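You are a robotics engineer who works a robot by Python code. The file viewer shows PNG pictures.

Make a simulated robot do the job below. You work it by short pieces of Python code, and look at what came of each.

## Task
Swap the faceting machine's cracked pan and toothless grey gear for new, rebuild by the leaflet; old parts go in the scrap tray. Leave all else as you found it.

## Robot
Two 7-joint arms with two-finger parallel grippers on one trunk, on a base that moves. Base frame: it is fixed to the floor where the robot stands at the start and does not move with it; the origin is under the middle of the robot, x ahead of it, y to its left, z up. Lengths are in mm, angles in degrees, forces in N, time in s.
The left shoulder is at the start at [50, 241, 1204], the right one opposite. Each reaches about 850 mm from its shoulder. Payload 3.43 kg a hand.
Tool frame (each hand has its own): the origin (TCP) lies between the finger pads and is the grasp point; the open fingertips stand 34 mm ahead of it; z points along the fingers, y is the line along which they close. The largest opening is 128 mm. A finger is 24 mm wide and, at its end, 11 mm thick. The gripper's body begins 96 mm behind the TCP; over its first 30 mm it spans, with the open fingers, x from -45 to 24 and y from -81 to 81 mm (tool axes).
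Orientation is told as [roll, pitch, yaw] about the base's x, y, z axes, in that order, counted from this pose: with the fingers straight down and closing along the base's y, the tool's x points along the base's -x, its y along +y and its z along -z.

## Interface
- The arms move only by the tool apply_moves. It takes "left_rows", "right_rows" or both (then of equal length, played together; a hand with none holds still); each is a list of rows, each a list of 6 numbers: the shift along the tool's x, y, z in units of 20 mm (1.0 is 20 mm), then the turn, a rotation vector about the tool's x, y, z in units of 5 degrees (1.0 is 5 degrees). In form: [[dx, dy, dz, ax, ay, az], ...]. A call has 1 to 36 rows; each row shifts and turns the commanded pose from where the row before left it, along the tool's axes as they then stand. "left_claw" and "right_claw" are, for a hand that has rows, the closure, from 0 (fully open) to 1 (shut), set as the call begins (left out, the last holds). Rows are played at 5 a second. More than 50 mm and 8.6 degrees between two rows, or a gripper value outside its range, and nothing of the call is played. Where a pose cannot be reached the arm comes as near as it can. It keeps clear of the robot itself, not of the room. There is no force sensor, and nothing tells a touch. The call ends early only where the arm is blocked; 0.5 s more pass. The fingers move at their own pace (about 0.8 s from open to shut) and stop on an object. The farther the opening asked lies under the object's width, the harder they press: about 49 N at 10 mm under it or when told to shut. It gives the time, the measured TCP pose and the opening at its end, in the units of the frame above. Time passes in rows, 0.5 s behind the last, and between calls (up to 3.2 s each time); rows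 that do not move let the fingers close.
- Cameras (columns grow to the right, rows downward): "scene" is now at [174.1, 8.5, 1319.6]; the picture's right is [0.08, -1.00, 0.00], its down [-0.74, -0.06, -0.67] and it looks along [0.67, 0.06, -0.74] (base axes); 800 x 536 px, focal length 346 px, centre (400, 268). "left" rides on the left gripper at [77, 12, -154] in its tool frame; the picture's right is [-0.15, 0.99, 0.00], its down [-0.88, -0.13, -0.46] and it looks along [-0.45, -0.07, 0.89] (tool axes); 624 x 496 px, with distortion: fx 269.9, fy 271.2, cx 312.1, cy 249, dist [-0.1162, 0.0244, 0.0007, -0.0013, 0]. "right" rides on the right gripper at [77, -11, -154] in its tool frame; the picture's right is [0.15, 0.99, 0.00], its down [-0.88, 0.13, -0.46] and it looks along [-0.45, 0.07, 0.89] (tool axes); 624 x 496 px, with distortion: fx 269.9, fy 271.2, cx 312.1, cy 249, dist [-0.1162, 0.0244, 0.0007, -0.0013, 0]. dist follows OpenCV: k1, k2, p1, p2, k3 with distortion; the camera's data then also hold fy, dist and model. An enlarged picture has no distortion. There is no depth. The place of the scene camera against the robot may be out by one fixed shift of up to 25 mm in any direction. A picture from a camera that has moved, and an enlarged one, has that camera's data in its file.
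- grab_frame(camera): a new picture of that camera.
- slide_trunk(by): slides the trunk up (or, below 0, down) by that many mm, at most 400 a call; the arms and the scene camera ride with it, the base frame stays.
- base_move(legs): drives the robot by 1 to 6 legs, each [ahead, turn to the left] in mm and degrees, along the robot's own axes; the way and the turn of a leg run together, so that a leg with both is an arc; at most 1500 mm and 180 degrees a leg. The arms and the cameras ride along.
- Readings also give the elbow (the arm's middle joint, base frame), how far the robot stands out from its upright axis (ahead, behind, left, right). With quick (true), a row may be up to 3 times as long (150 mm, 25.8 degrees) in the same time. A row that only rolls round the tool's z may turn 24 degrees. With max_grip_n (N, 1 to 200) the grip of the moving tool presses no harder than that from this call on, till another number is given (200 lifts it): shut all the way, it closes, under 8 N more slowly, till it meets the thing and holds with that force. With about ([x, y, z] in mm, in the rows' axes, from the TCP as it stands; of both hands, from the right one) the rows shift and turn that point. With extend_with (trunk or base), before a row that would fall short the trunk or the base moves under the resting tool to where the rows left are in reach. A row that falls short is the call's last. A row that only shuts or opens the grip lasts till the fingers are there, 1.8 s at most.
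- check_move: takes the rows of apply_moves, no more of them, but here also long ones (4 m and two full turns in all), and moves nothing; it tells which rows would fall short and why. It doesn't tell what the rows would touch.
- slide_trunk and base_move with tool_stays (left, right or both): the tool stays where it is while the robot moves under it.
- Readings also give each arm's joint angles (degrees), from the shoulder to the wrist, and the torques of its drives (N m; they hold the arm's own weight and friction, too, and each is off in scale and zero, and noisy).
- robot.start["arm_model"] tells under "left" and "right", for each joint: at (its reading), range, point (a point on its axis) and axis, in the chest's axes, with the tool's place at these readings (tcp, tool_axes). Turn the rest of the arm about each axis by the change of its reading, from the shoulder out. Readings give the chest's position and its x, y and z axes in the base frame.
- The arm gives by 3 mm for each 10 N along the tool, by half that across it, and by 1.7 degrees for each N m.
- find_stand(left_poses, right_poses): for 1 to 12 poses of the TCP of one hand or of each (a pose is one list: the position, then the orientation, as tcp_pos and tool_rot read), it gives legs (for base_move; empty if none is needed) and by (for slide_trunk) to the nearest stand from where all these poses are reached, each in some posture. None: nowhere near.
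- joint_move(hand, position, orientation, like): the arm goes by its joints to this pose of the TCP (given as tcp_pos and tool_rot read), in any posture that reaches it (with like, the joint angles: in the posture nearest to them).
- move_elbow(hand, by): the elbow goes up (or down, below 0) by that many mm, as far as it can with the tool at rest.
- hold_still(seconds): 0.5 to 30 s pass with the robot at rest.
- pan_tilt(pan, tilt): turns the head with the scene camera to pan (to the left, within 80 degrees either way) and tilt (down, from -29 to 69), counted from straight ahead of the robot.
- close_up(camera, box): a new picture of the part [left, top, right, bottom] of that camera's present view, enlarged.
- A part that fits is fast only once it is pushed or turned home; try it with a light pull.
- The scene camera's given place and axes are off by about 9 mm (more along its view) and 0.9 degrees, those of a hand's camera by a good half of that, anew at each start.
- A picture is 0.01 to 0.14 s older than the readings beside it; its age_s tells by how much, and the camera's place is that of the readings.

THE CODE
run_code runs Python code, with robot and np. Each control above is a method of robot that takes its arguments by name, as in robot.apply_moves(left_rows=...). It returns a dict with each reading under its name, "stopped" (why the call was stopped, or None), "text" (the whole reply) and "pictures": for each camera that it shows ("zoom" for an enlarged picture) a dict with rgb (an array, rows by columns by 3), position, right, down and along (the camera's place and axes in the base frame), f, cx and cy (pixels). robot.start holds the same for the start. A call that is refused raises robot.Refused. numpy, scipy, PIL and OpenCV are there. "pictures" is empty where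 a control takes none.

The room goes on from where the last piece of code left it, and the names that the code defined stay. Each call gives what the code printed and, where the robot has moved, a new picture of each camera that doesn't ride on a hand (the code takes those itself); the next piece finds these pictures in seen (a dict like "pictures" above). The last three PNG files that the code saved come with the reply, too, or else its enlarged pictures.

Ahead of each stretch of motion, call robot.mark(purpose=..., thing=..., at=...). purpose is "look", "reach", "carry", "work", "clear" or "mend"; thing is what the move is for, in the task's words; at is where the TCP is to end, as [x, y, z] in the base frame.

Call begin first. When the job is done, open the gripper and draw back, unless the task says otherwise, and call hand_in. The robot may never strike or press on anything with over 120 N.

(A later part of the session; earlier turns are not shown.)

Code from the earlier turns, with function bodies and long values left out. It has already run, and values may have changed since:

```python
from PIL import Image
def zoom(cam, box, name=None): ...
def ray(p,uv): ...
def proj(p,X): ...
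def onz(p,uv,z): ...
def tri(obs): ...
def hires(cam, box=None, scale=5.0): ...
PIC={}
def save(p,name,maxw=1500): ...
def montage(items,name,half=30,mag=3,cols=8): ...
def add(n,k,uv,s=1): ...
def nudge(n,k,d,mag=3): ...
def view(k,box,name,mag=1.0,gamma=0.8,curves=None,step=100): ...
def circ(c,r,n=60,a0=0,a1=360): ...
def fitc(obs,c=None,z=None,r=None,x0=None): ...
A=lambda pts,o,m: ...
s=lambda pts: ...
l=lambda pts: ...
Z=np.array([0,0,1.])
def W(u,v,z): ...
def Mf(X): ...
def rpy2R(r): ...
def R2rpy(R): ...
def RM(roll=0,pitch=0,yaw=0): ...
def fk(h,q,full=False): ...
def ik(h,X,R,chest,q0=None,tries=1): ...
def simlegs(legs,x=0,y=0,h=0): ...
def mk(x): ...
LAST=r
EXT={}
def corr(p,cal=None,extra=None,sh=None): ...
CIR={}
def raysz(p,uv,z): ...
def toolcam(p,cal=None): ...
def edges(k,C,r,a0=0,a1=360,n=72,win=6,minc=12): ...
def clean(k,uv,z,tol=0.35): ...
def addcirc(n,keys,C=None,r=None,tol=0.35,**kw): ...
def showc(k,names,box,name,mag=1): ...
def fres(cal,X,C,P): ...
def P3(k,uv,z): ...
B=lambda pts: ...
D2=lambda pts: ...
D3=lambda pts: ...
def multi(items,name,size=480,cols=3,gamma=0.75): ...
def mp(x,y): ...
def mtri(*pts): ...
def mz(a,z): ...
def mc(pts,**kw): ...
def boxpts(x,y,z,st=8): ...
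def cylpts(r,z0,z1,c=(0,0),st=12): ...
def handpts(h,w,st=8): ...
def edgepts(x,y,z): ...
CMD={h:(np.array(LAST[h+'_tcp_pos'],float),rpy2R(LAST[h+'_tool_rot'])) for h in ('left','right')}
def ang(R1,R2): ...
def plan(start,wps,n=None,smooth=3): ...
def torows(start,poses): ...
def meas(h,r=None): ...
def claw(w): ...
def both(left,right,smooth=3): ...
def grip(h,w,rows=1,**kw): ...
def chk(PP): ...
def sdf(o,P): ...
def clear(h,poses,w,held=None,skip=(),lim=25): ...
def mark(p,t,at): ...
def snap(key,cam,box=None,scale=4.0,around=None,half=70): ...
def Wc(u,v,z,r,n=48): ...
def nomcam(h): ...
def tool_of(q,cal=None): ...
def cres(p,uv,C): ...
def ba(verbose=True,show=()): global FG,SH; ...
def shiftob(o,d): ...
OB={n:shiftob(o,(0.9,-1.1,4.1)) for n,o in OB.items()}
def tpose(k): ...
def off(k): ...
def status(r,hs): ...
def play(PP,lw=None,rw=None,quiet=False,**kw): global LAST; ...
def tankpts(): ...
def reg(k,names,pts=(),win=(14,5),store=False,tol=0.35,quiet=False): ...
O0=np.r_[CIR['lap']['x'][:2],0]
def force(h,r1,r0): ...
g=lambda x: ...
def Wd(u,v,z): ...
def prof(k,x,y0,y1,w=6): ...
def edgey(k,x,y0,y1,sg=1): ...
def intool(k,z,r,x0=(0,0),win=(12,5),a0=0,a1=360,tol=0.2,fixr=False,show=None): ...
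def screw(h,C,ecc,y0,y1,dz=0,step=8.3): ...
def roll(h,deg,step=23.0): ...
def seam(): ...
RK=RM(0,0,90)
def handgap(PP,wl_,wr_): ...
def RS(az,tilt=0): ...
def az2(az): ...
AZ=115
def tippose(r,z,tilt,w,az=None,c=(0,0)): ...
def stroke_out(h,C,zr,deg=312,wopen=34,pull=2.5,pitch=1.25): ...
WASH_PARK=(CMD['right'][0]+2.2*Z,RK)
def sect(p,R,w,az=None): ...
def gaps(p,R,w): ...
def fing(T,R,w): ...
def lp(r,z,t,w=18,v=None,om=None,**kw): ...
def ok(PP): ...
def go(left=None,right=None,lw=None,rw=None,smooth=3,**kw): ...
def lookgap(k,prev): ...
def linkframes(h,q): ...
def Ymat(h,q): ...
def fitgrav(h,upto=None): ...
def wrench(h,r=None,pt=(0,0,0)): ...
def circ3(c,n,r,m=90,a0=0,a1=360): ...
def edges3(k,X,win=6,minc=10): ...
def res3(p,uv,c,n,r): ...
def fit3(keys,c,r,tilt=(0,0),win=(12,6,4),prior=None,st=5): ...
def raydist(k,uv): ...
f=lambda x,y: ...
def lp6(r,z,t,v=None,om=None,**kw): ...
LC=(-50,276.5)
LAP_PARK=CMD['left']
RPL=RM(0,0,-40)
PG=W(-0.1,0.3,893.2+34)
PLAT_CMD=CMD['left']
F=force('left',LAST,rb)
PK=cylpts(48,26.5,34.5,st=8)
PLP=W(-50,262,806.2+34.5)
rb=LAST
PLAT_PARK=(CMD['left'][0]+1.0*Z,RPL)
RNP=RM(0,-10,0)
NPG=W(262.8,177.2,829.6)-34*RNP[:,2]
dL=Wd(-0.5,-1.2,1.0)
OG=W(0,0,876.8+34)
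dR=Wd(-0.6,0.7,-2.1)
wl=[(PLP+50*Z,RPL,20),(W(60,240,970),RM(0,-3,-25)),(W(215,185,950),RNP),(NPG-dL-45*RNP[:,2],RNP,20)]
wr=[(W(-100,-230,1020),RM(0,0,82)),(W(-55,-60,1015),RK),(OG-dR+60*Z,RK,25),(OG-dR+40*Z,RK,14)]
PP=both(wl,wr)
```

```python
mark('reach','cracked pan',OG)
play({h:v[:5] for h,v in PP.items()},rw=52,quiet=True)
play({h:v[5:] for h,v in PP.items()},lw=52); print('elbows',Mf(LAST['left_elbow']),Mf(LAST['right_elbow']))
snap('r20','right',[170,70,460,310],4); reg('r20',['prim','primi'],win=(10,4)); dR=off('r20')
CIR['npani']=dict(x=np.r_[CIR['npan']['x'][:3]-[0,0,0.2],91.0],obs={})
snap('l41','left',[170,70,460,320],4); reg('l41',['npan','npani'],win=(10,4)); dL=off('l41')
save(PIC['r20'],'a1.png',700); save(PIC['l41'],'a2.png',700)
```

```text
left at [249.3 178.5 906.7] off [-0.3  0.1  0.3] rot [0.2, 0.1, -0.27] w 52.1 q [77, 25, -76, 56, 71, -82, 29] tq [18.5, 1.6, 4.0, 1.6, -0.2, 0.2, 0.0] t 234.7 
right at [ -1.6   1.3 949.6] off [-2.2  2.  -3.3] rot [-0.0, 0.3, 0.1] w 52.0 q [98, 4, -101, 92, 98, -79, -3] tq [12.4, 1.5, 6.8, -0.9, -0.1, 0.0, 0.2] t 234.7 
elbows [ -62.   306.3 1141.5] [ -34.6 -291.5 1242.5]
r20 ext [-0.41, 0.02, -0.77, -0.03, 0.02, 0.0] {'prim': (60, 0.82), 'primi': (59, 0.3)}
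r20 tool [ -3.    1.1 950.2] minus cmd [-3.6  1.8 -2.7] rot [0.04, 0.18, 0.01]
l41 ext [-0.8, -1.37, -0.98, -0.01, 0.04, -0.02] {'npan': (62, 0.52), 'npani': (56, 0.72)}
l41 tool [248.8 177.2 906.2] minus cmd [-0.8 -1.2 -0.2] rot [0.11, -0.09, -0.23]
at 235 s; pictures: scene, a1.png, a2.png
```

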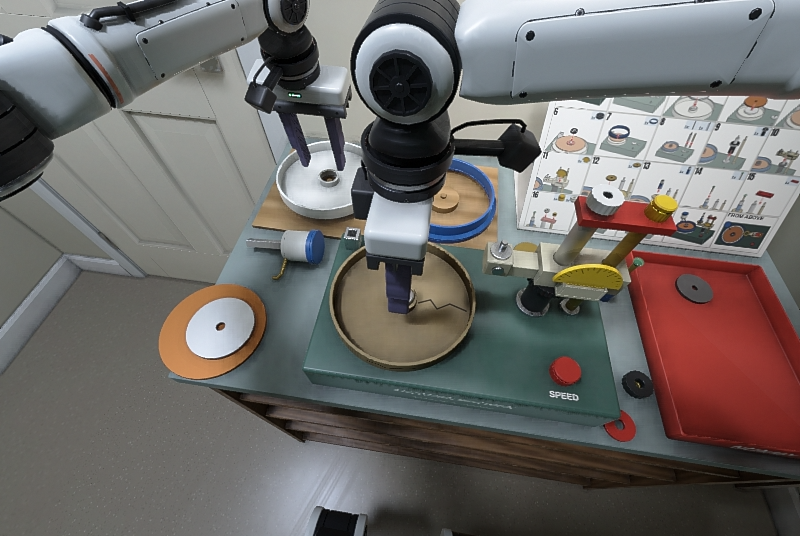

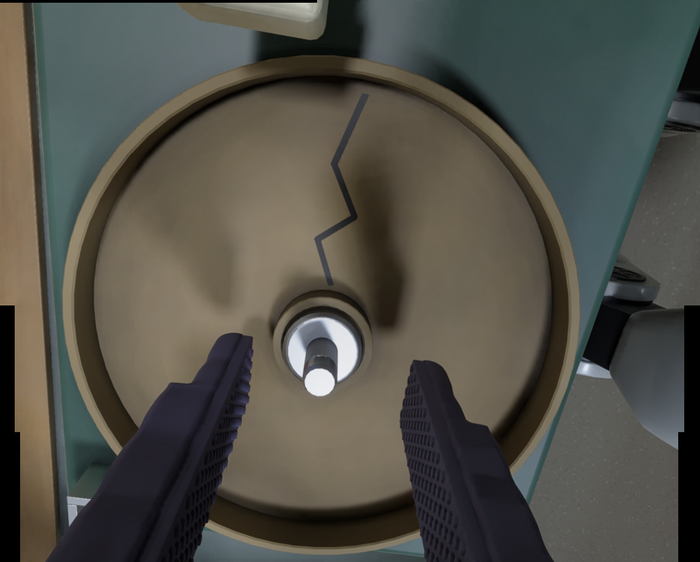

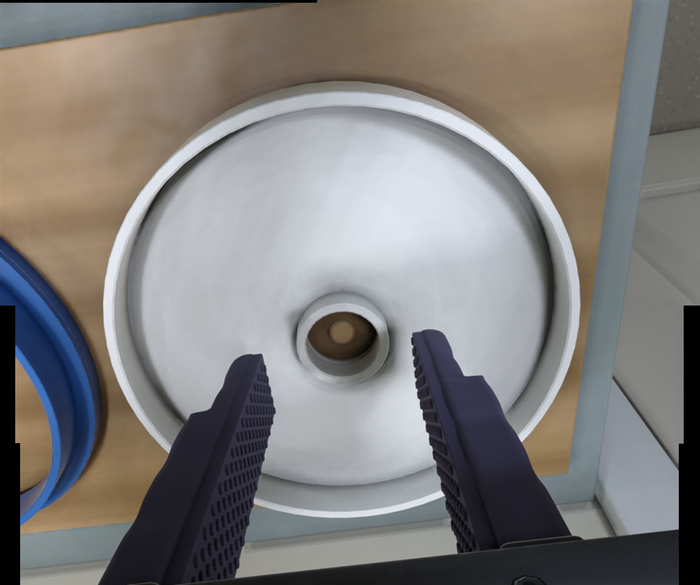

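```python
CMD['right']=(CMD['right'][0]+Wd(-2.3,1.1,-0.6),CMD['right'][1]); dR=Wd(-1.3,0.7,-2.1)
OG=W(0,0,876.3+34)
go(right=[(OG-dR+12*Z,RK,12),(OG-dR,RK,5)],quiet=True)
grip('right',0); OPAN_CMD=CMD['right']; rb=LAST
snap('r21','right',[170,70,460,310],4); print(intool('r21',16.5,95,(0,0)))
mark('carry','cracked pan',OG+8*Z)
go(right=[(OPAN_CMD[0]+7*Z,RK,2.5)],smooth=2); print(force('right',LAST,rb))
snap('r22','right',[170,70,460,310],4); print(intool('r22',16.5,95,(0,0)))
save(PIC['r22'],'a1.png',700)
```

```text
chest [193.4, 294.5, 1201.7]
chest [193.4, 294.5, 1201.7]
right at [  0.8   0.3 910. ] off [-0.5  1.  -2.4] rot [-0.0, 0.3, 0.1] w 37.9 q [95, 3, -105, 91, 95, -75, -3] tq [12.4, 1.1, 6.5, -0.3, -0.1, 0.1, 0.3] t 237.7 
(array([-1. , -0.3, 16.5]), 95.12, 0.08, 47)
chest [193.6, 294.5, 1201.7]
right at [  2.   -0.7 917.2] off [ 0.7  0.  -2.2] rot [-0.0, 0.3, 0.1] w 37.9 q [95, 3, -104, 91, 95, -76, -3] tq [13.3, 0.5, 7.4, -1.0, 0.1, -0.1, 0.1] t 238.8 
[-0.3 -1.  -2.3]
(array([-1. , -0.3, 16.5]), 95.13, 0.09, 50)
at 239 s; pictures: scene, a1.png
```

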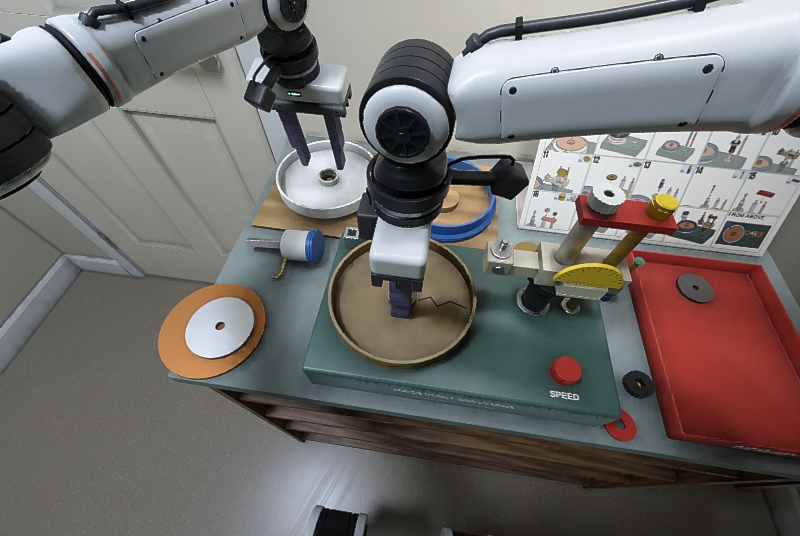

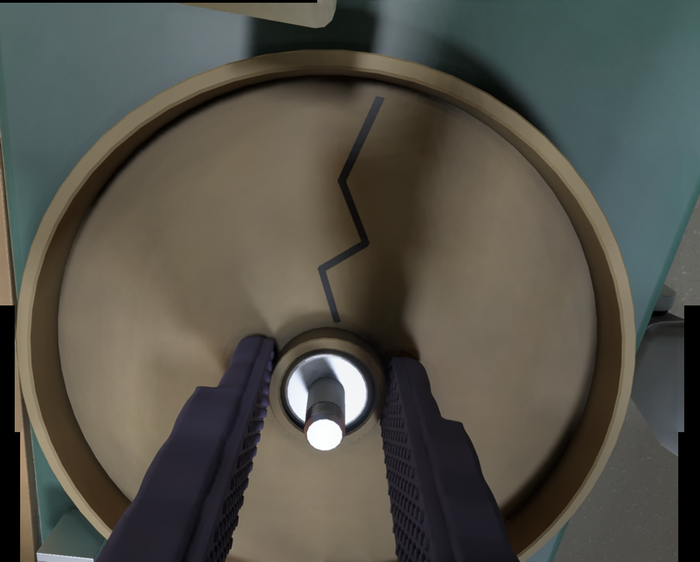

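```python
del OB['pan']; OB['collar']=('c',(0,0),15,(870,893.6)); OB['ogear']=('c',(132,-463.5),27,(802,809))
PANK=np.vstack([cylpts(95,16.5,40,st=8),circ([0,0,40],60),circ([0,0,40],16,24)])
P0=OPAN_CMD[0]; TRY=W(0,-464.5,803+40)
wr=[(P0+28*Z,RK,7),(P0+Wd(-3,6,42),RK,7),(P0+Wd(-3,7,62),RK,9),(P0+Wd(10,16,75),RK,14),(W(75,16,990),RK,22),(W(130,-18,995),RK,25),(W(160,-90,1000),RM(0,0,85),28),(W(160,-300,1010),RM(0,0,65),30),(W(95,-420,1005),RM(0,0,52),30),(TRY-dR+110*Z,RM(0,0,45),28),(TRY-dR+45*Z,RM(0,0,45),18)]
PP=both(None,wr); clear('right',PP['right'],38,PANK,skip=['collar']); ok(PP)
from scipy.spatial import cKDTree
Lp=np.vstack(list(handpts('left',52).values()))@CMD['left'][1].T+CMD['left'][0]; tr=cKDTree(Lp)
print('pan to left hand',min(tr.query(PANK@R.T+p)[0].min() for p,R in PP['right']),min(handgap(PP,52,38)))
```

```text
right clearance [(3.9, 'held', 'spindle', 6), (4.9, 'held', 'head', 7), (11.2, 'fing', 'spindle', 0), (11.3, 'held', 'socket', 3), (11.6, 'held', 'base', 0), (16.4, 'held', 'stud', 9), (17.5, 'held', 'wheel', 20), (17.6, 'fing', 'base', 0), (18.1, 'held', 'carriage', 20), (20.2, 'held', 'trayR', 38), (20.6, 'held', 'trayL', 38), (21.7, 'held', 'trayF', 38)]
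pan to left hand 47.06721087796406 63
at 239 s; pictures: scene
```

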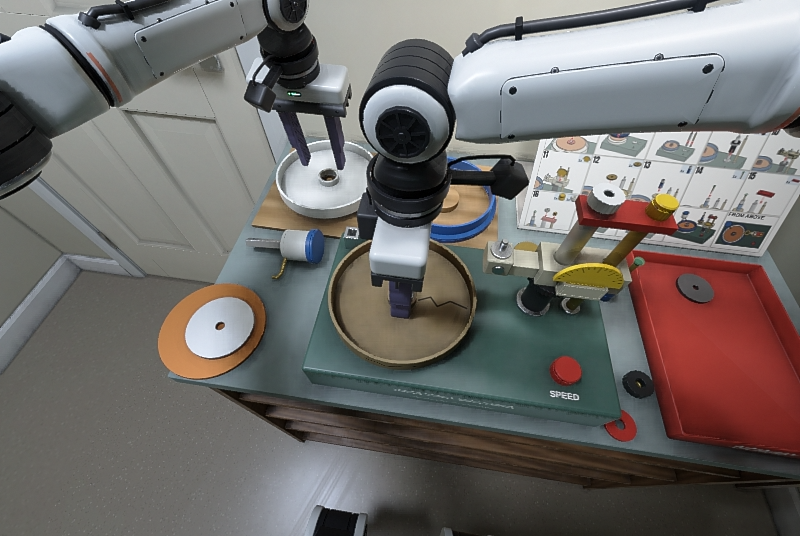

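```python
mark('carry','cracked pan',TRY)
play(PP)
snap('r23','right',[100,40,530,330],3); print(intool('r23',16.5,95,(-1,0)))
T,R=tpose('r23'); print(Mf(T))
cv=[np.array([W(*p) for p in edgepts((-106.4,176),(-567,-361.7),(829.9,830))])]
view('r23',[0,0,1500,1000],'a1.png',0.8,0.7,cv)
```

```text
chest [195.1, 293.2, 1202.1]
right at [   4.  -466.3  888.4] off [ 2.7 -1.1 -1.7] rot [-0.0, 0.14, 0.3] w 37.9 q [94, 78, -110, 107, 86, -75, -16] tq [7.9, -0.2, 6.9, -0.3, -0.1, 0.0, 0.1] t 247.3 
(array([-0.9, -0.2, 16.5]), 95.15, 0.08, 49)
[   1.9 -466.3  888.7]
at 247 s; pictures: scene, a1.png
```

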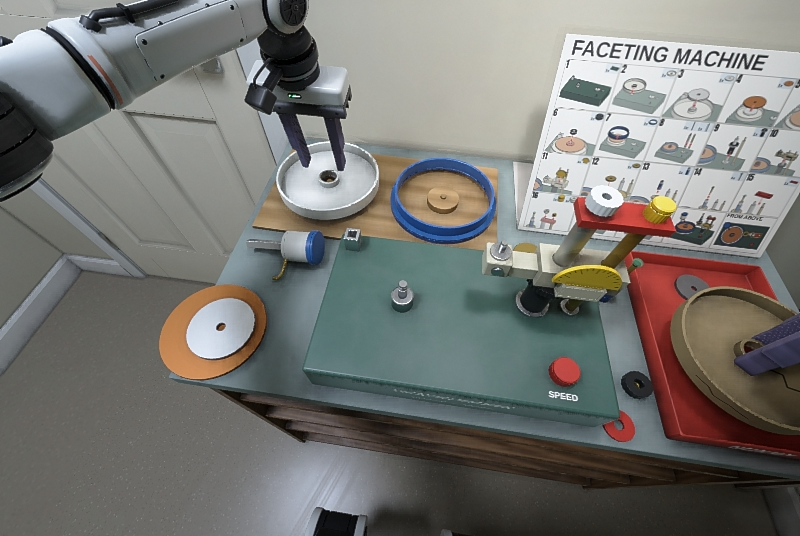

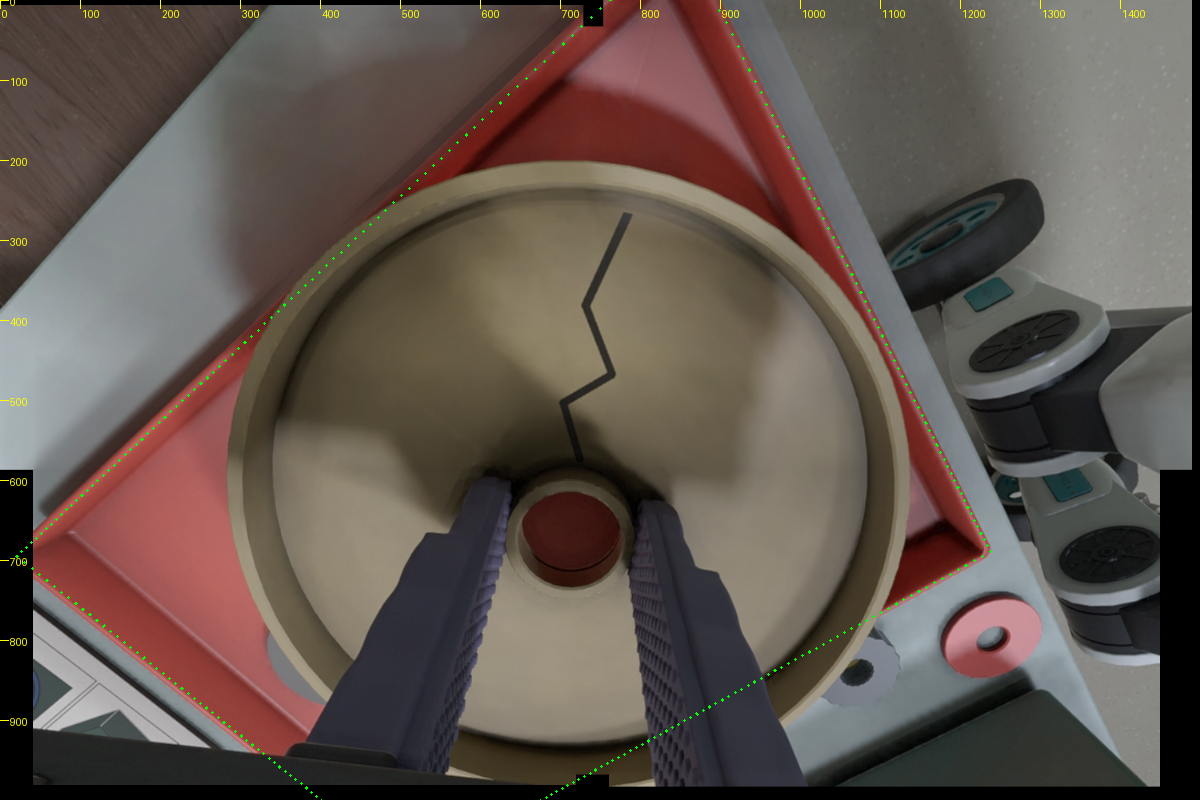

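```python
p,R=CMD['right']; rb=LAST
go(right=[(p+Wd(-1.5,1.3,-14),R,8),(p+Wd(-1.5,1.3,-40),R,8),(p+Wd(-1.5,1.3,-47.5),R,3)],smooth=2); print(force('right',LAST,rb),wrench('right'))
snap('r24','right',[100,40,530,330],2); save(PIC['r24'],'a1.png',800)
```

```text
chest [192.4, 294.6, 1206.2]
right at [   0.5 -463.1  843.8] off [0.7 0.8 1.2] rot [-0.0, 0.28, 0.2] w 37.9 q [90, 75, -113, 104, 84, -68, -15] tq [5.6, -1.0, 4.8, 0.3, -0.1, 0.5, 0.2] t 249.3 
[-0.8 -2.   8.1] (array([-2.1, -1. ,  8.4]), [-2.43, -1.14, -1.42, 0.09, -0.1, 0.52, 0.11])
at 249 s; pictures: scene, a1.png
```

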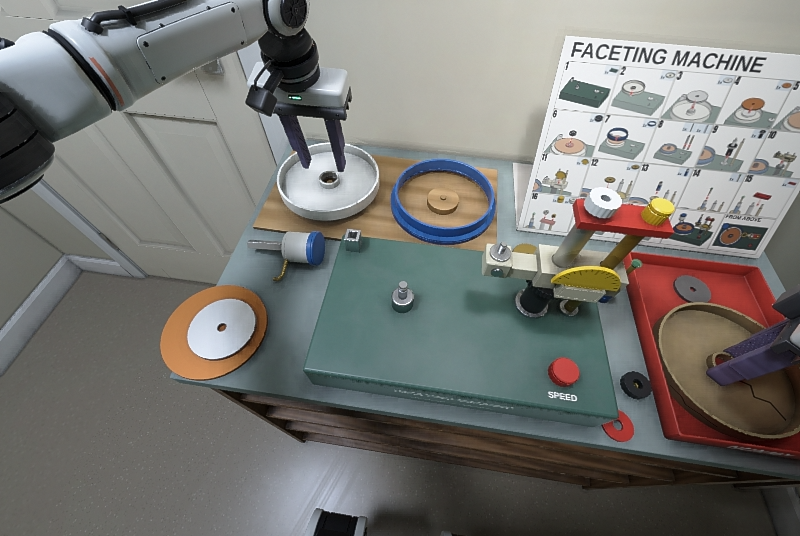

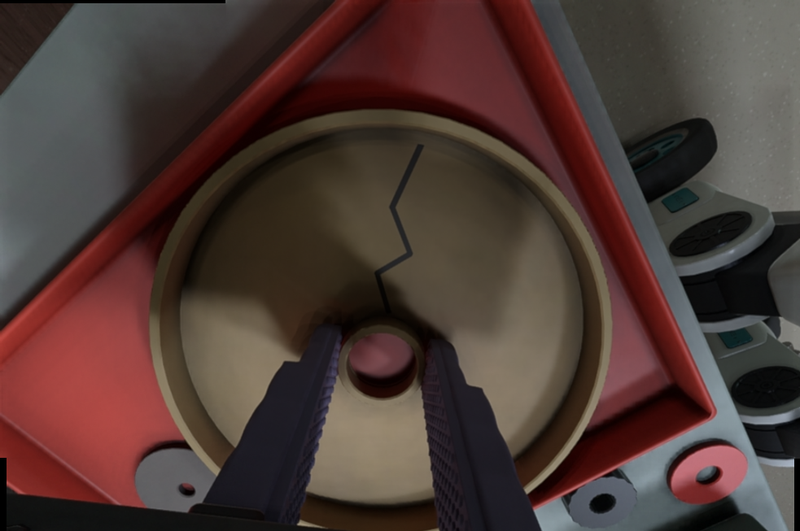

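```python
mark('clear','cracked pan',TRY+80*Z)
play({'right':[(CMD['right'][0]+2.5*Z,CMD['right'][1])]*2},rw=50,quiet=True)
OB['opan']=('c',(1,-463),95,(803,828))
p,R=CMD['right']
wr=[(p+55*Z,R,20),(W(-60,-370,915),RM(0,0,80)),(WASH_PARK[0]+55*Z,RK,20)]
wl=[(NPG-dL-12*RNP[:,2],RNP,10),(NPG-dL,RNP,4)]
PP=both(wl,wr); clear('right',PP['right'],50,skip=['opan']); ok(PP)
mark('reach','new pan',NPG); rb=LAST
play(PP); print(wrench('left'))
snap('l42','left',[170,70,460,320],4); EXT['l42']=EXT['l41'].copy(); reg('l42',['npan','npani'],win=(8,4)); off('l42'); T,R=tpose('l42'); print('tip',Mf(T+34*R[:,2]))
save(PIC['l42'],'a1.png',700)
```

```text
chest [192.9, 294.3, 1206.0]
right clearance [(17.1, 'body', 'carriage', 14), (17.7, 'fing', 'table', 0), (21.7, 'fing', 'base', 14), (22.5, 'body', 'protr', 14)]
chest [194.3, 293.9, 1205.1]
left at [257.9 177.3 864.1] off [ 0.2 -1.1  0.8] rot [-0.1, -0.0, 0.08] w 52.1 q [74, 22, -78, 49, 71, -76, 27] tq [18.7, 1.5, 3.7, 1.6, -0.0, 0.2, -0.0] t 253.6 
right at [ -98.  -303.1  889.5] off [ 0.6 -0.3 -2.3] rot [-0.3, -0.1, 0.2] w 50.0 q [94, 67, -114, 138, 76, -76, -18] tq [6.9, -0.0, 5.1, 1.1, 0.0, 0.1, 0.2] t 253.6 
(array([ 0.3, -0.1, -1.1]), [0.39, 0.64, 0.33, 0.29, 0.03, -0.01, 0.0])
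l42 ext [-2.48, -1.12, -0.17, 0.08, -0.23, -0.01] {'npan': (45, 1.23), 'npani': (46, 1.22)}
l42 tool [257.1 176.9 862.6] minus cmd [-0.6 -1.6 -0.7] rot [0.04, -0.36, 0.07]
tip [263.2 176.9 829.2]
at 254 s; pictures: scene, a1.png
```

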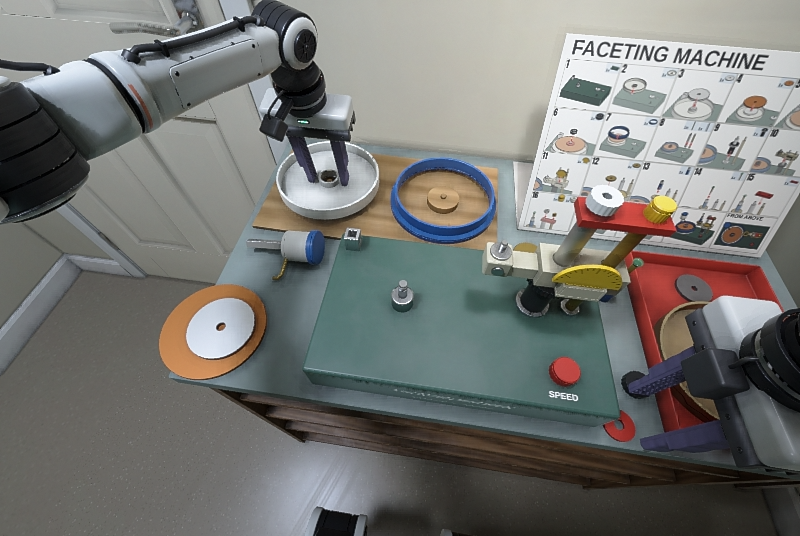

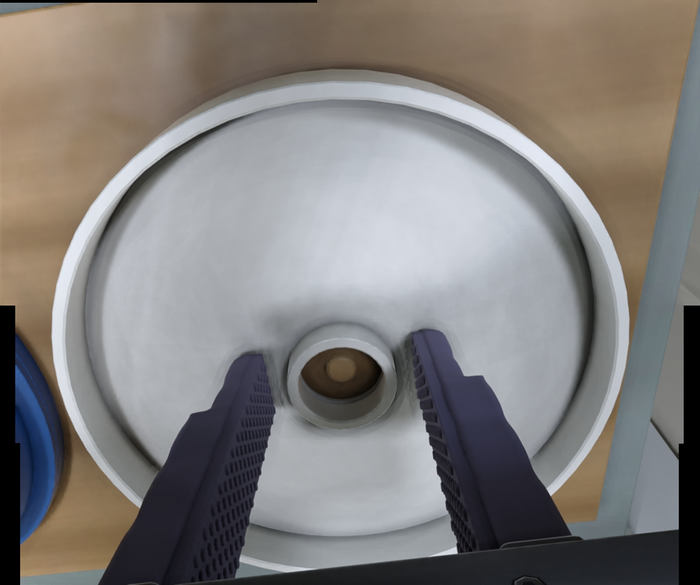

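```python
grip('left',0); NP_CMD=CMD['left']
T,R=tpose('l42'); PB=R.T@(np.r_[CIR['npan']['x'][:2],822.6]-T); print('pan bottom centre in tool',PB)
del OB['npan']; OB['stand2']=('c',(262.8,177),30,(808,826.5))
NPK=(np.vstack([cylpts(95,0,23.5,st=8),circ([0,0,0],60),circ([0,0,0],15.4,24)])@RM(0,0,0).T*[1,1,-1])@RNP+PB
def panpose(u,v,zb,yaw,*a):
    R=RM(0,-10,yaw); return (W(u,v,zb)-R@PB-dL,R)+a
dL=Wd(-0.6,-1.4,0.3)
wl=[(NP_CMD[0]+15*Z,RNP,6),panpose(250,177,900,-3,20),panpose(190,165,945,-10,25),panpose(40,70,945,-32,28),panpose(-1.5,14,940,-40,18),panpose(-1.5,5.5,931,-40,6)]
PP=both(wl,None); clear('left',PP['left'],38,NPK,skip=['stand2','board']); ok(PP)
mark('carry','new pan',panpose(0,0,870.5,-40)[0])
play(PP)
snap('l43','left',[150,70,480,320],4); save(PIC['l43'],'a1.png',800)
snap('s14','scene',[310,190,540,385],5); EXT['s14']=EXT['s13']; c,n=fit3(['s14'],W(-1.5,5.5,954.5),94.9,(0,0),win=(12,6,4)); view('s14',[0,0,1150,970],'a2.png',0.8,0.8,[circ3(c,n,94.9)])
```

```text
chest [194.2, 293.9, 1205.1]
left at [257.8 176.8 864.1] off [ 0.2 -1.6  0.8] rot [-0.1, -0.0, 0.08] w 38.2 q [74, 22, -78, 49, 71, -76, 27] tq [18.9, 0.9, 4.0, 1.2, 0.0, 0.2, -0.1] t 254.7 
pan bottom centre in tool [ 1.7  0.4 40.4]
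left clearance [(5.0, 'held', 'head', 22), (8.9, 'held', 'spindle', 22), (17.7, 'fing', 'spindle', 22), (22.0, 'held', 'stud', 20)]
chest [194.2, 294.4, 1202.6]
left at [ -5.1   8.7 971. ] off [ 0.2 -1.4  0.3] rot [-0.28, -0.03, -0.04] w 38.2 q [78, 30, -77, 119, 77, -94, 46] tq [14.1, 0.1, 5.6, 0.5, -0.2, 0.2, 0.0] t 259.6 
centre [ -1.2   3.7 955.5] tilt u,v [-0.01, 0.12] {'s14': (75, 0.22)}
at 260 s; pictures: scene, a1.png, a2.png
```

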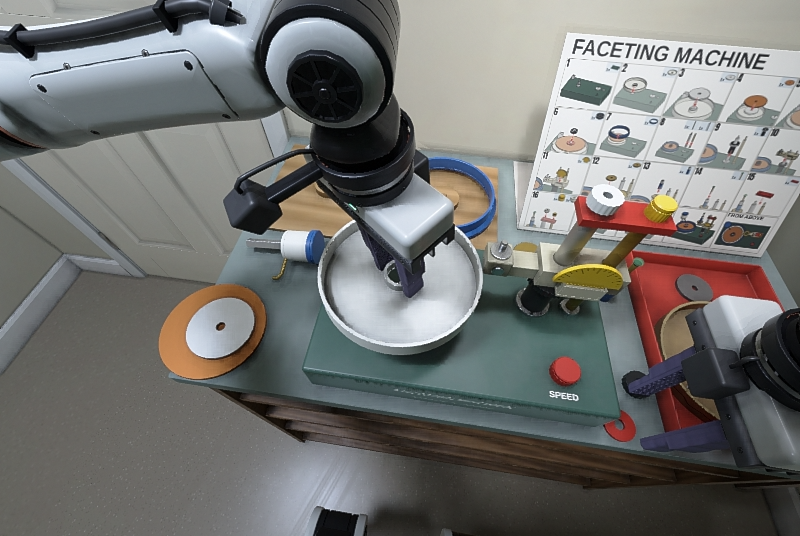

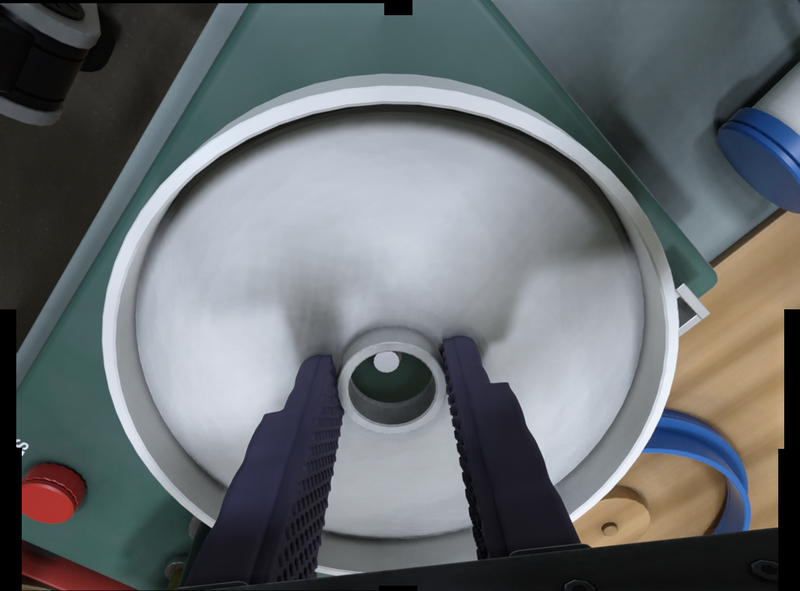

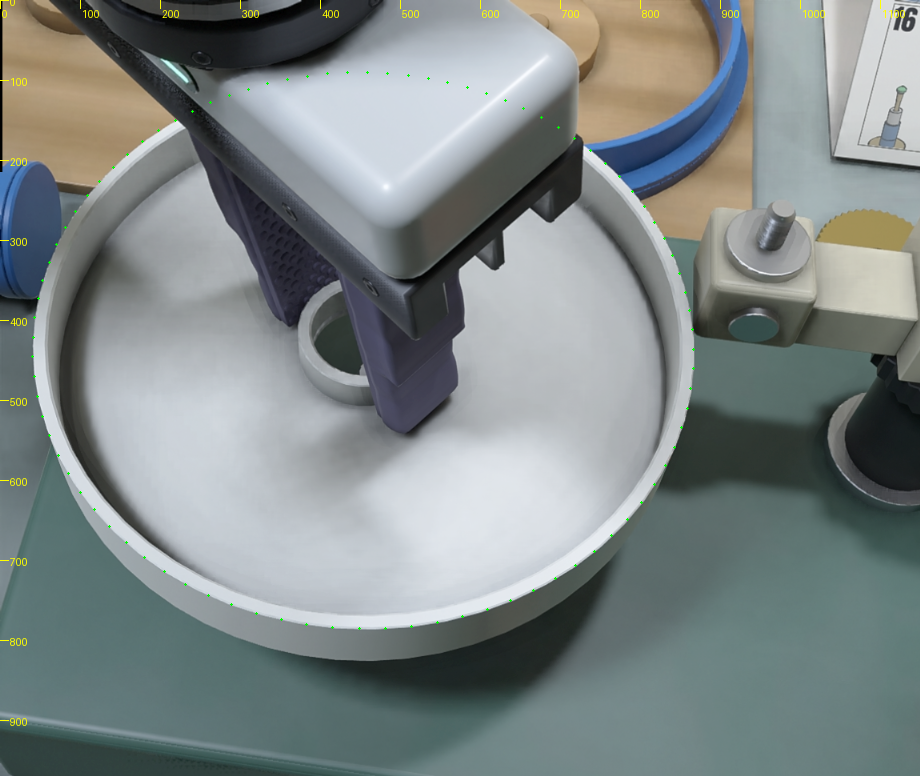

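```python
p,R=CMD['left']
go(left=[(p+Wd(0,0,-13),R,6),(p+Wd(1.2,-3.7,-27),R,6),(p+Wd(1.2,-3.7,-34),R,4)],smooth=2)
snap('s15','scene',[310,190,540,385],5); EXT['s15']=EXT['s13']; c,n=fit3(['s15'],W(0,0,921.5),94.9,(0,0),win=(10,5,4))
snap('l44','left',[260,170,370,280],6); save(PIC['l44'],'a1.png')
```

```text
chest [194.2, 294.4, 1202.6]
left at [ -3.3   4.  938.1] off [ 0.7 -2.3  1.4] rot [-0.34, -0.1, 0.06] w 38.2 q [75, 30, -80, 118, 72, -91, 46] tq [13.9, 0.2, 5.7, 1.4, -0.2, 0.2, -0.0] t 261.5 
centre [  0.   -0.1 920.3] tilt u,v [0.01, 0.11] {'s15': (73, 0.24)}
at 262 s; pictures: scene, a1.png
```

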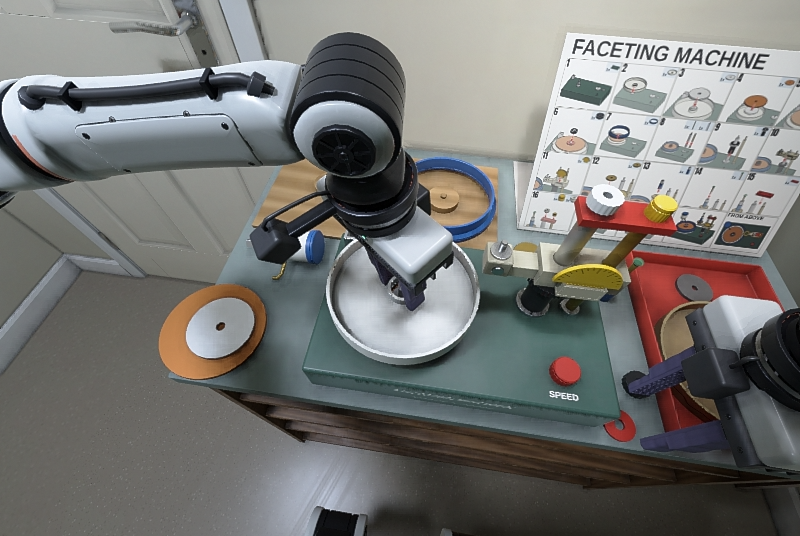

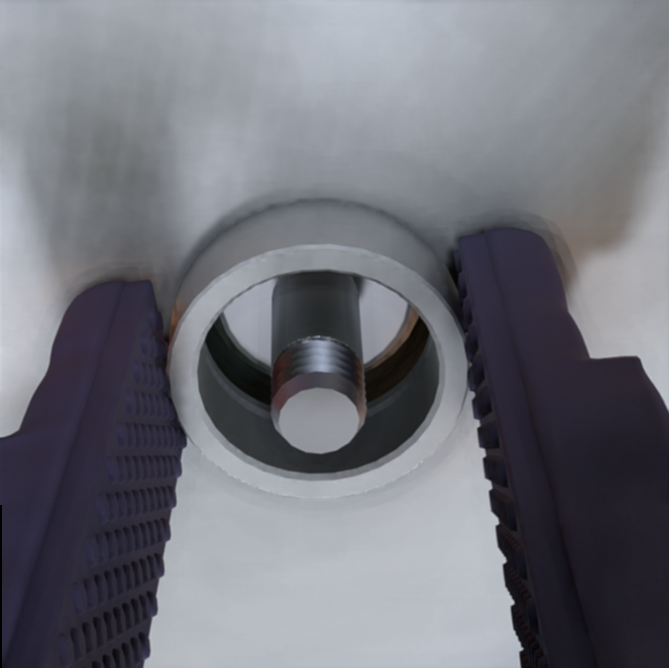

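```python
p,R=CMD['left']; rb=LAST
go(left=[(p-10*Z,R,3)],smooth=1); F=force('left',LAST,rb); print(F)
if F[2]<5:
    go(left=[(p-25*Z,R,5),(p-31*Z,R,2.5)],smooth=1); print(force('left',LAST,rb))
snap('s16','scene',[310,190,540,385],5); EXT['s16']=EXT['s13']; c,n=fit3(['s16'],W(0,0,894),94.9,(0,0),win=(10,5,4))
snap('l45','left',[260,170,370,280],6); save(PIC['l45'],'a1.png')
```

```text
chest [194.2, 294.4, 1202.6]
left at [ -3.3   4.7 926.4] off [ 0.7 -1.7 -0.3] rot [-0.34, -0.1, 0.06] w 38.2 q [74, 30, -81, 118, 70, -90, 45] tq [13.9, 0.5, 5.5, 1.6, -0.2, 0.2, -0.0] t 262.9 
[ 0.3 -0.5 -0.1]
left at [ -4.1   4.6 911.3] off [-0.1 -1.8  5.6] rot [-0.27, -0.17, 0.08] w 38.2 q [72, 30, -82, 117, 68, -88, 45] tq [10.0, 1.0, 2.6, 0.6, -0.2, 0.4, -0.1] t 264.3 
[-0.7  0.8 11.1]
centre [ -0.5  -0.3 894.9] tilt u,v [0.11, -0.03] {'s16': (72, 0.13)}
at 264 s; pictures: scene, a1.png
```

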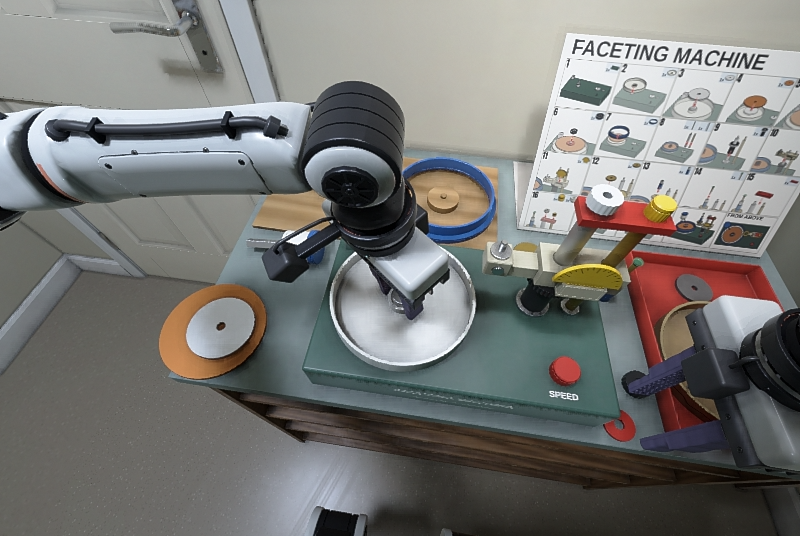

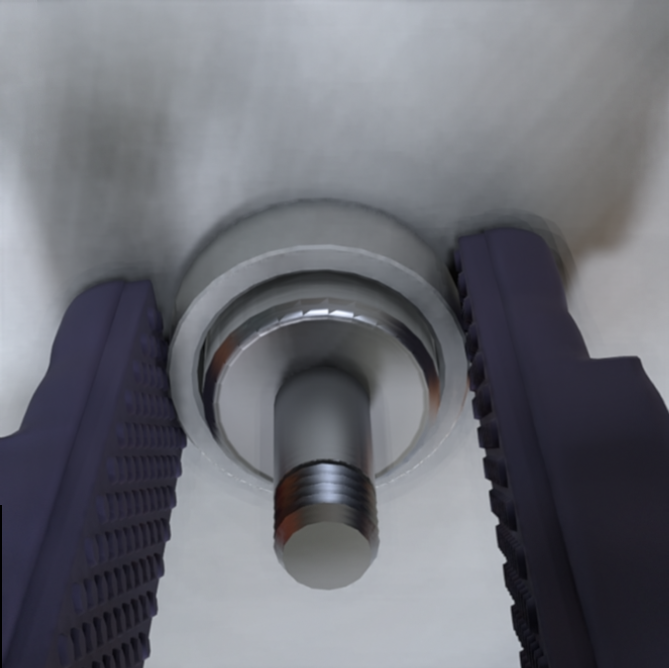

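```python
mark('clear','new pan',CMD['left'][0]+60*Z)
p,R=CMD['left']
play({'left':[(p+4.5*Z,R)]*2},lw=54,quiet=True)
OB['pan']=('c',(0,0),95,(870,894))
wl=[(p+55*Z,R,16),(W(-20,90,985),RPL),(W(-48,240,945),RPL),(PLAT_PARK[0]+35*Z,RPL,25),(PLAT_PARK[0]+14*Z,RPL,10)]
PP=both(wl,None); clear('left',PP['left'],108,skip=['pan']); ok(PP)
mark('reach','platen',PLAT_PARK[0])
play(PP,lw=108)
snap('l46','left',[220,130,410,310],5); print(intool('l46',26.5+13.5,47.7,(0,0)))
snap('s17','scene',[310,215,540,385],5); EXT['s17']=EXT['s13']
for r0 in (95,91):
    e=clean('s17',edges('s17',W(0,0,893.8),r0,win=5),893.8,0.25); print(r0,len(e),[(Mf(c),r_,er) for c,r_,er in (fitc([('s17',e)],z=893.8),)])
print(PIC['s17']['position']-PIC['s13']['position'])
save(PIC['s17'],'a1.png',800)
```

```text
left clearance [(6.9, 'fing', 'platen', 17), (9.9, 'fing', 'base', 0), (13.9, 'fing', 'lap', 17), (20.3, 'fing', 'table', 17)]
left at [-49.6 262.  854.1] off [-0.3 -1.7  0.2] rot [0.06, 0.08, 0.1] w 107.9 q [62, 73, -82, 123, 73, -79, 12] tq [9.0, 3.8, 4.4, 1.6, -0.0, 0.1, -0.0] t 269.0 
(array([-0.1,  0. , 40. ]), 47.78, 0.03, 61)
95 71 [(array([  0.1,  -0.2, 893.8]), 95.09, 0.06)]
91 69 [(array([ -0.1,  -0.2, 893.8]), 90.97, 0.07)]
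[ 0.2  0.  -0.1]
at 269 s; pictures: scene, a1.png
```

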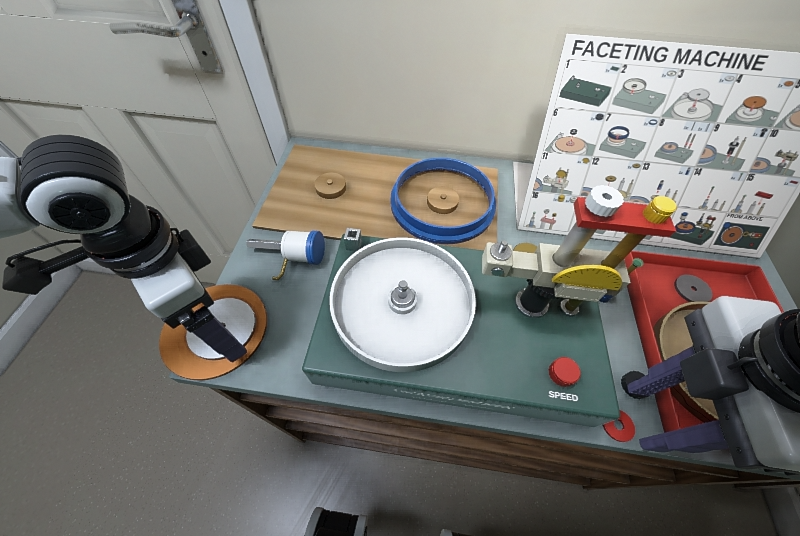

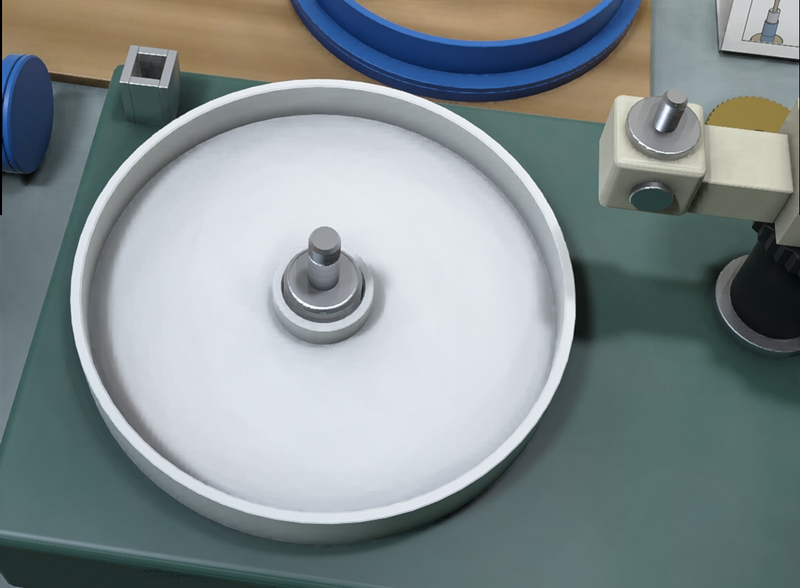

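```python
go(left=[(PLAT_PARK[0]+1.0*Z,RPL,5)],smooth=2,quiet=True)
grip('left',0)
del OB['platen']
wl=[(PLAT_PARK[0]+40*Z,RPL,14),(W(-45,225,965),RPL,28),(W(-10,45,985),RPL,28),(PLAT_CMD[0]+45*Z,RPL,16),(PLAT_CMD[0]+32.5*Z,RPL,5)]
PP=both(wl,None); clear('left',PP['left'],96,PK,skip=['table','lap']); ok(PP)
mark('carry','platen',PG)
play(PP)
def heldfit(k,zt,r,**kw):
    c,rr,er,n=intool(k,zt,r,**kw); T,R=tpose(k); print('in tool',c,rr,er,n,'-> machine',Mf(T+R@c)); return T+R@c
snap('l47','left',[170,90,460,310],4); EXT['l47']=EXT['l39'].copy(); reg('l47',['prim','primi'],win=(7,4)); off('l47'); X=heldfit('l47',26.5,47.7)
snap('s18','scene',[310,215,540,385],5); reg('s18',['prim','primi'],win=(8,4)); c,n=fit3(['s18'],X,47.7,(0,0),win=(8,4),st=0.3)
Image.fromarray(np.hstack([np.array(view('l47',[430,330,830,730],None,1.5)),np.array(view('s18',[270,130,670,530],None,1.5))])).save('a1.png')
```

```text
left at [-50.4 262.9 841.8] off [-1.1 -0.8  0.9] rot [0.0, 0.0, -0.0] w 95.2 q [61, 72, -83, 122, 71, -77, 12] tq [9.1, 4.7, 4.4, 2.0, -0.1, 0.1, -0.0] t 271.5 
left clearance []
left at [  1.7   0.4 959.1] off [ 1.1 -1.6  0.1] rot [-0.36, 0.04, 0.1] w 95.1 q [79, 23, -80, 107, 82, -98, 43] tq [14.5, 0.4, 5.5, 0.9, -0.0, 0.1, -0.1] t 276.0 
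l47 ext [-0.26, -1.91, -0.66, 0.03, -0.0, -0.01] {'prim': (63, 0.97), 'primi': (54, 1.39)}
l47 tool [  0.5  -1.  959.5] minus cmd [-0.1 -3.   0.5] rot [-0.39, 0.02, 0.1]
in tool [ 0.8  0.  26.5] 47.84 0.09 67 -> machine [ -0.1  -0.6 933. ]
s18 ext [-0.3, 0.41, 0.01, -0.01, 0.02, 0.01] {'prim': (61, 0.38), 'primi': (43, 0.71)}
centre [  0.1   0.  933.5] tilt u,v [0.03, 1.1] {'s18': (77, 0.37)}
at 276 s; pictures: scene, a1.png
```

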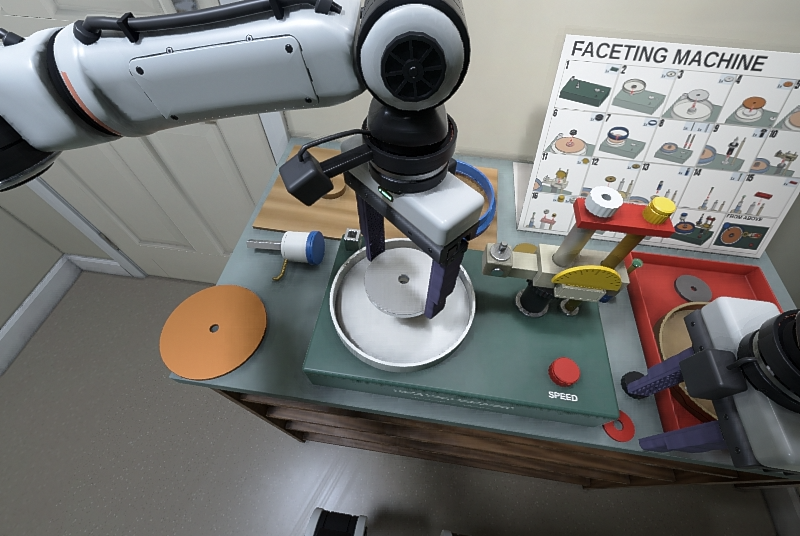

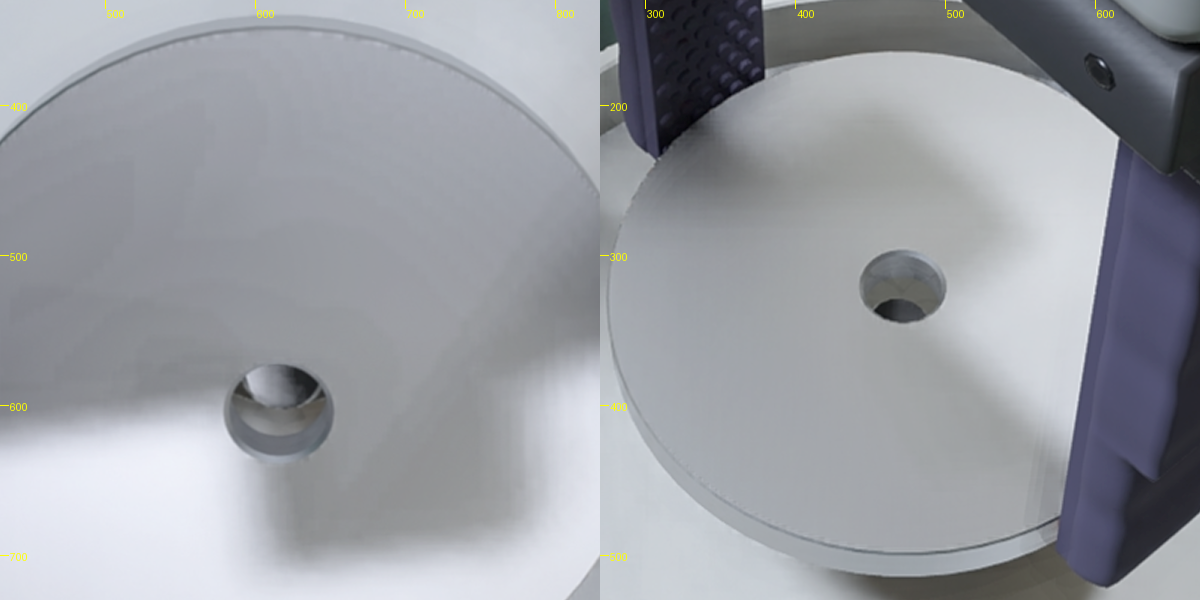

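```python
p,R=CMD['left']; p=p+Wd(0,0.3,0); rb=LAST
go(left=[(p-14*Z,R,3.5)],smooth=1); F=force('left',LAST,rb); print(F)
if F[2]<5:
    go(left=[(p-29*Z,R,5),(p-34.5*Z,R,2.5)],smooth=1); print(force('left',LAST,rb))
snap('s19','scene',[310,215,540,385],5); reg('s19',['prim','primi'],win=(8,4)); c,n=fit3(['s19'],W(0,0,901),47.7,(0,0),win=(8,4),st=0.3)
view('s19',[250,150,690,590],'a1.png',1.3)
```

```text
left at [  0.7   0.9 945.9] off [ 0.1 -1.4  0.9] rot [-0.36, 0.04, 0.1] w 95.1 q [78, 23, -81, 107, 81, -97, 42] tq [15.0, -0.4, 5.6, 1.0, 0.1, -0.1, -0.0] t 277.3 
[ 0.6  0.7 -1.2]
left at [  2.4   1.3 927.3] off [ 1.8 -1.   2.8] rot [-0.28, -0.02, 0.1] w 95.1 q [76, 23, -82, 107, 78, -96, 42] tq [13.0, -0.0, 4.1, 0.5, -0.2, 0.1, -0.0] t 278.7 
[-0.4  1.2  5.1]
s19 ext [-0.15, 0.38, -0.05, -0.01, 0.03, 0.01] {'prim': (54, 0.36), 'primi': (36, 0.71)}
centre [  1.1   0.8 897.3] tilt u,v [-1.11, 0.05] {'s19': (73, 0.48)}
at 279 s; pictures: scene, a1.png
```

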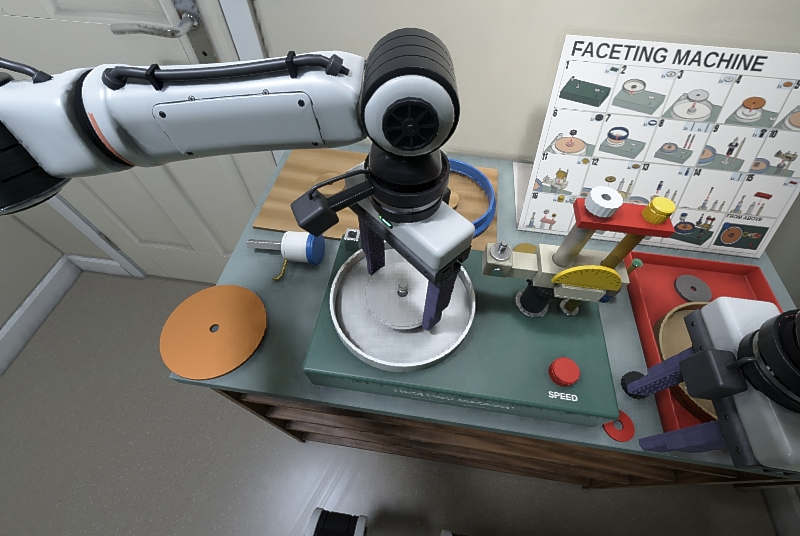

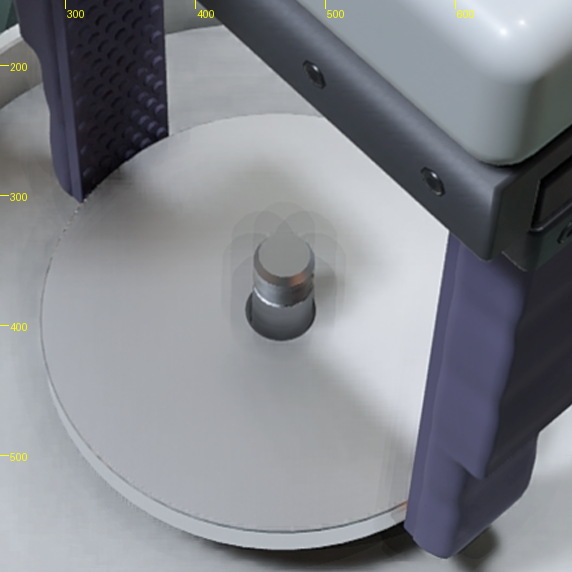

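```python
mark('clear','platen',CMD['left'][0]+60*Z)
p,R=CMD['left']
play({'left':[(p+2*Z,R)]*2},lw=108,quiet=True)
OB['platen']=('c',(0,0),48,(892.8,900.8))
pl,Rl=LAP_PARK; pl=pl+0.5*Z
wl=[(p+50*Z,R,16),(W(-25,90,1005),RM(-15,0,-28)),(W(-70,270,970),RM(-52,0,5)),(pl-58*Rl[:,2]+55*Z,RS(AZ,10)),(pl-48*Rl[:,2],Rl,18),(pl-36*Rl[:,2],Rl,8)]
PP=both(wl,None); clear('left',PP['left'][:8],108,skip=['pan','platen']); clear('left',PP['left'][8:],26); ok(PP)
mark('reach','lap',pl)
play({'left':PP['left'][:8]},quiet=True); play({'left':PP['left'][8:]},lw=26)
snap('l48','left',[240,130,390,280],5); save(PIC['l48'],'a1.png',600)
snap('s20','scene',[130,240,330,410],5); EXT['s20']=EXT['s9']; c,n=fit3(['s20'],W(LC[0],LC[1],806),75.7,(0,0),win=(10,6,4))
```

```text
left clearance []
left clearance [(12.8, 'fing', 'lap', 17)]
left hand would fall short: row 19, 20, 21, 22, 23, 24, 25 (row 19: joint 3, 5 at its end (1 is at the shoulder); short by 26.0 mm and 5.0 degrees; another posture of the arm reaches the last pose; with extend_with the robot looks for a place from which the rows are in reach)
Traceback (most recent call last):
  File "code120", line 8, in <module>
    PP=both(wl,None); clear('left',PP['left'][:8],108,skip=['pan','platen']); clear('left',PP['left'][8:],26); ok(PP)
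                                                                                                               ~~^^^^
  File "code92", line 7, in ok
    if 'every row is in reach' not in t: print(t); raise RuntimeError('reach')
                                                   ^^^^^^^^^^^^^^^^^^^^^^^^^^^
RuntimeError: reach
at 279 s; pictures: scene
```

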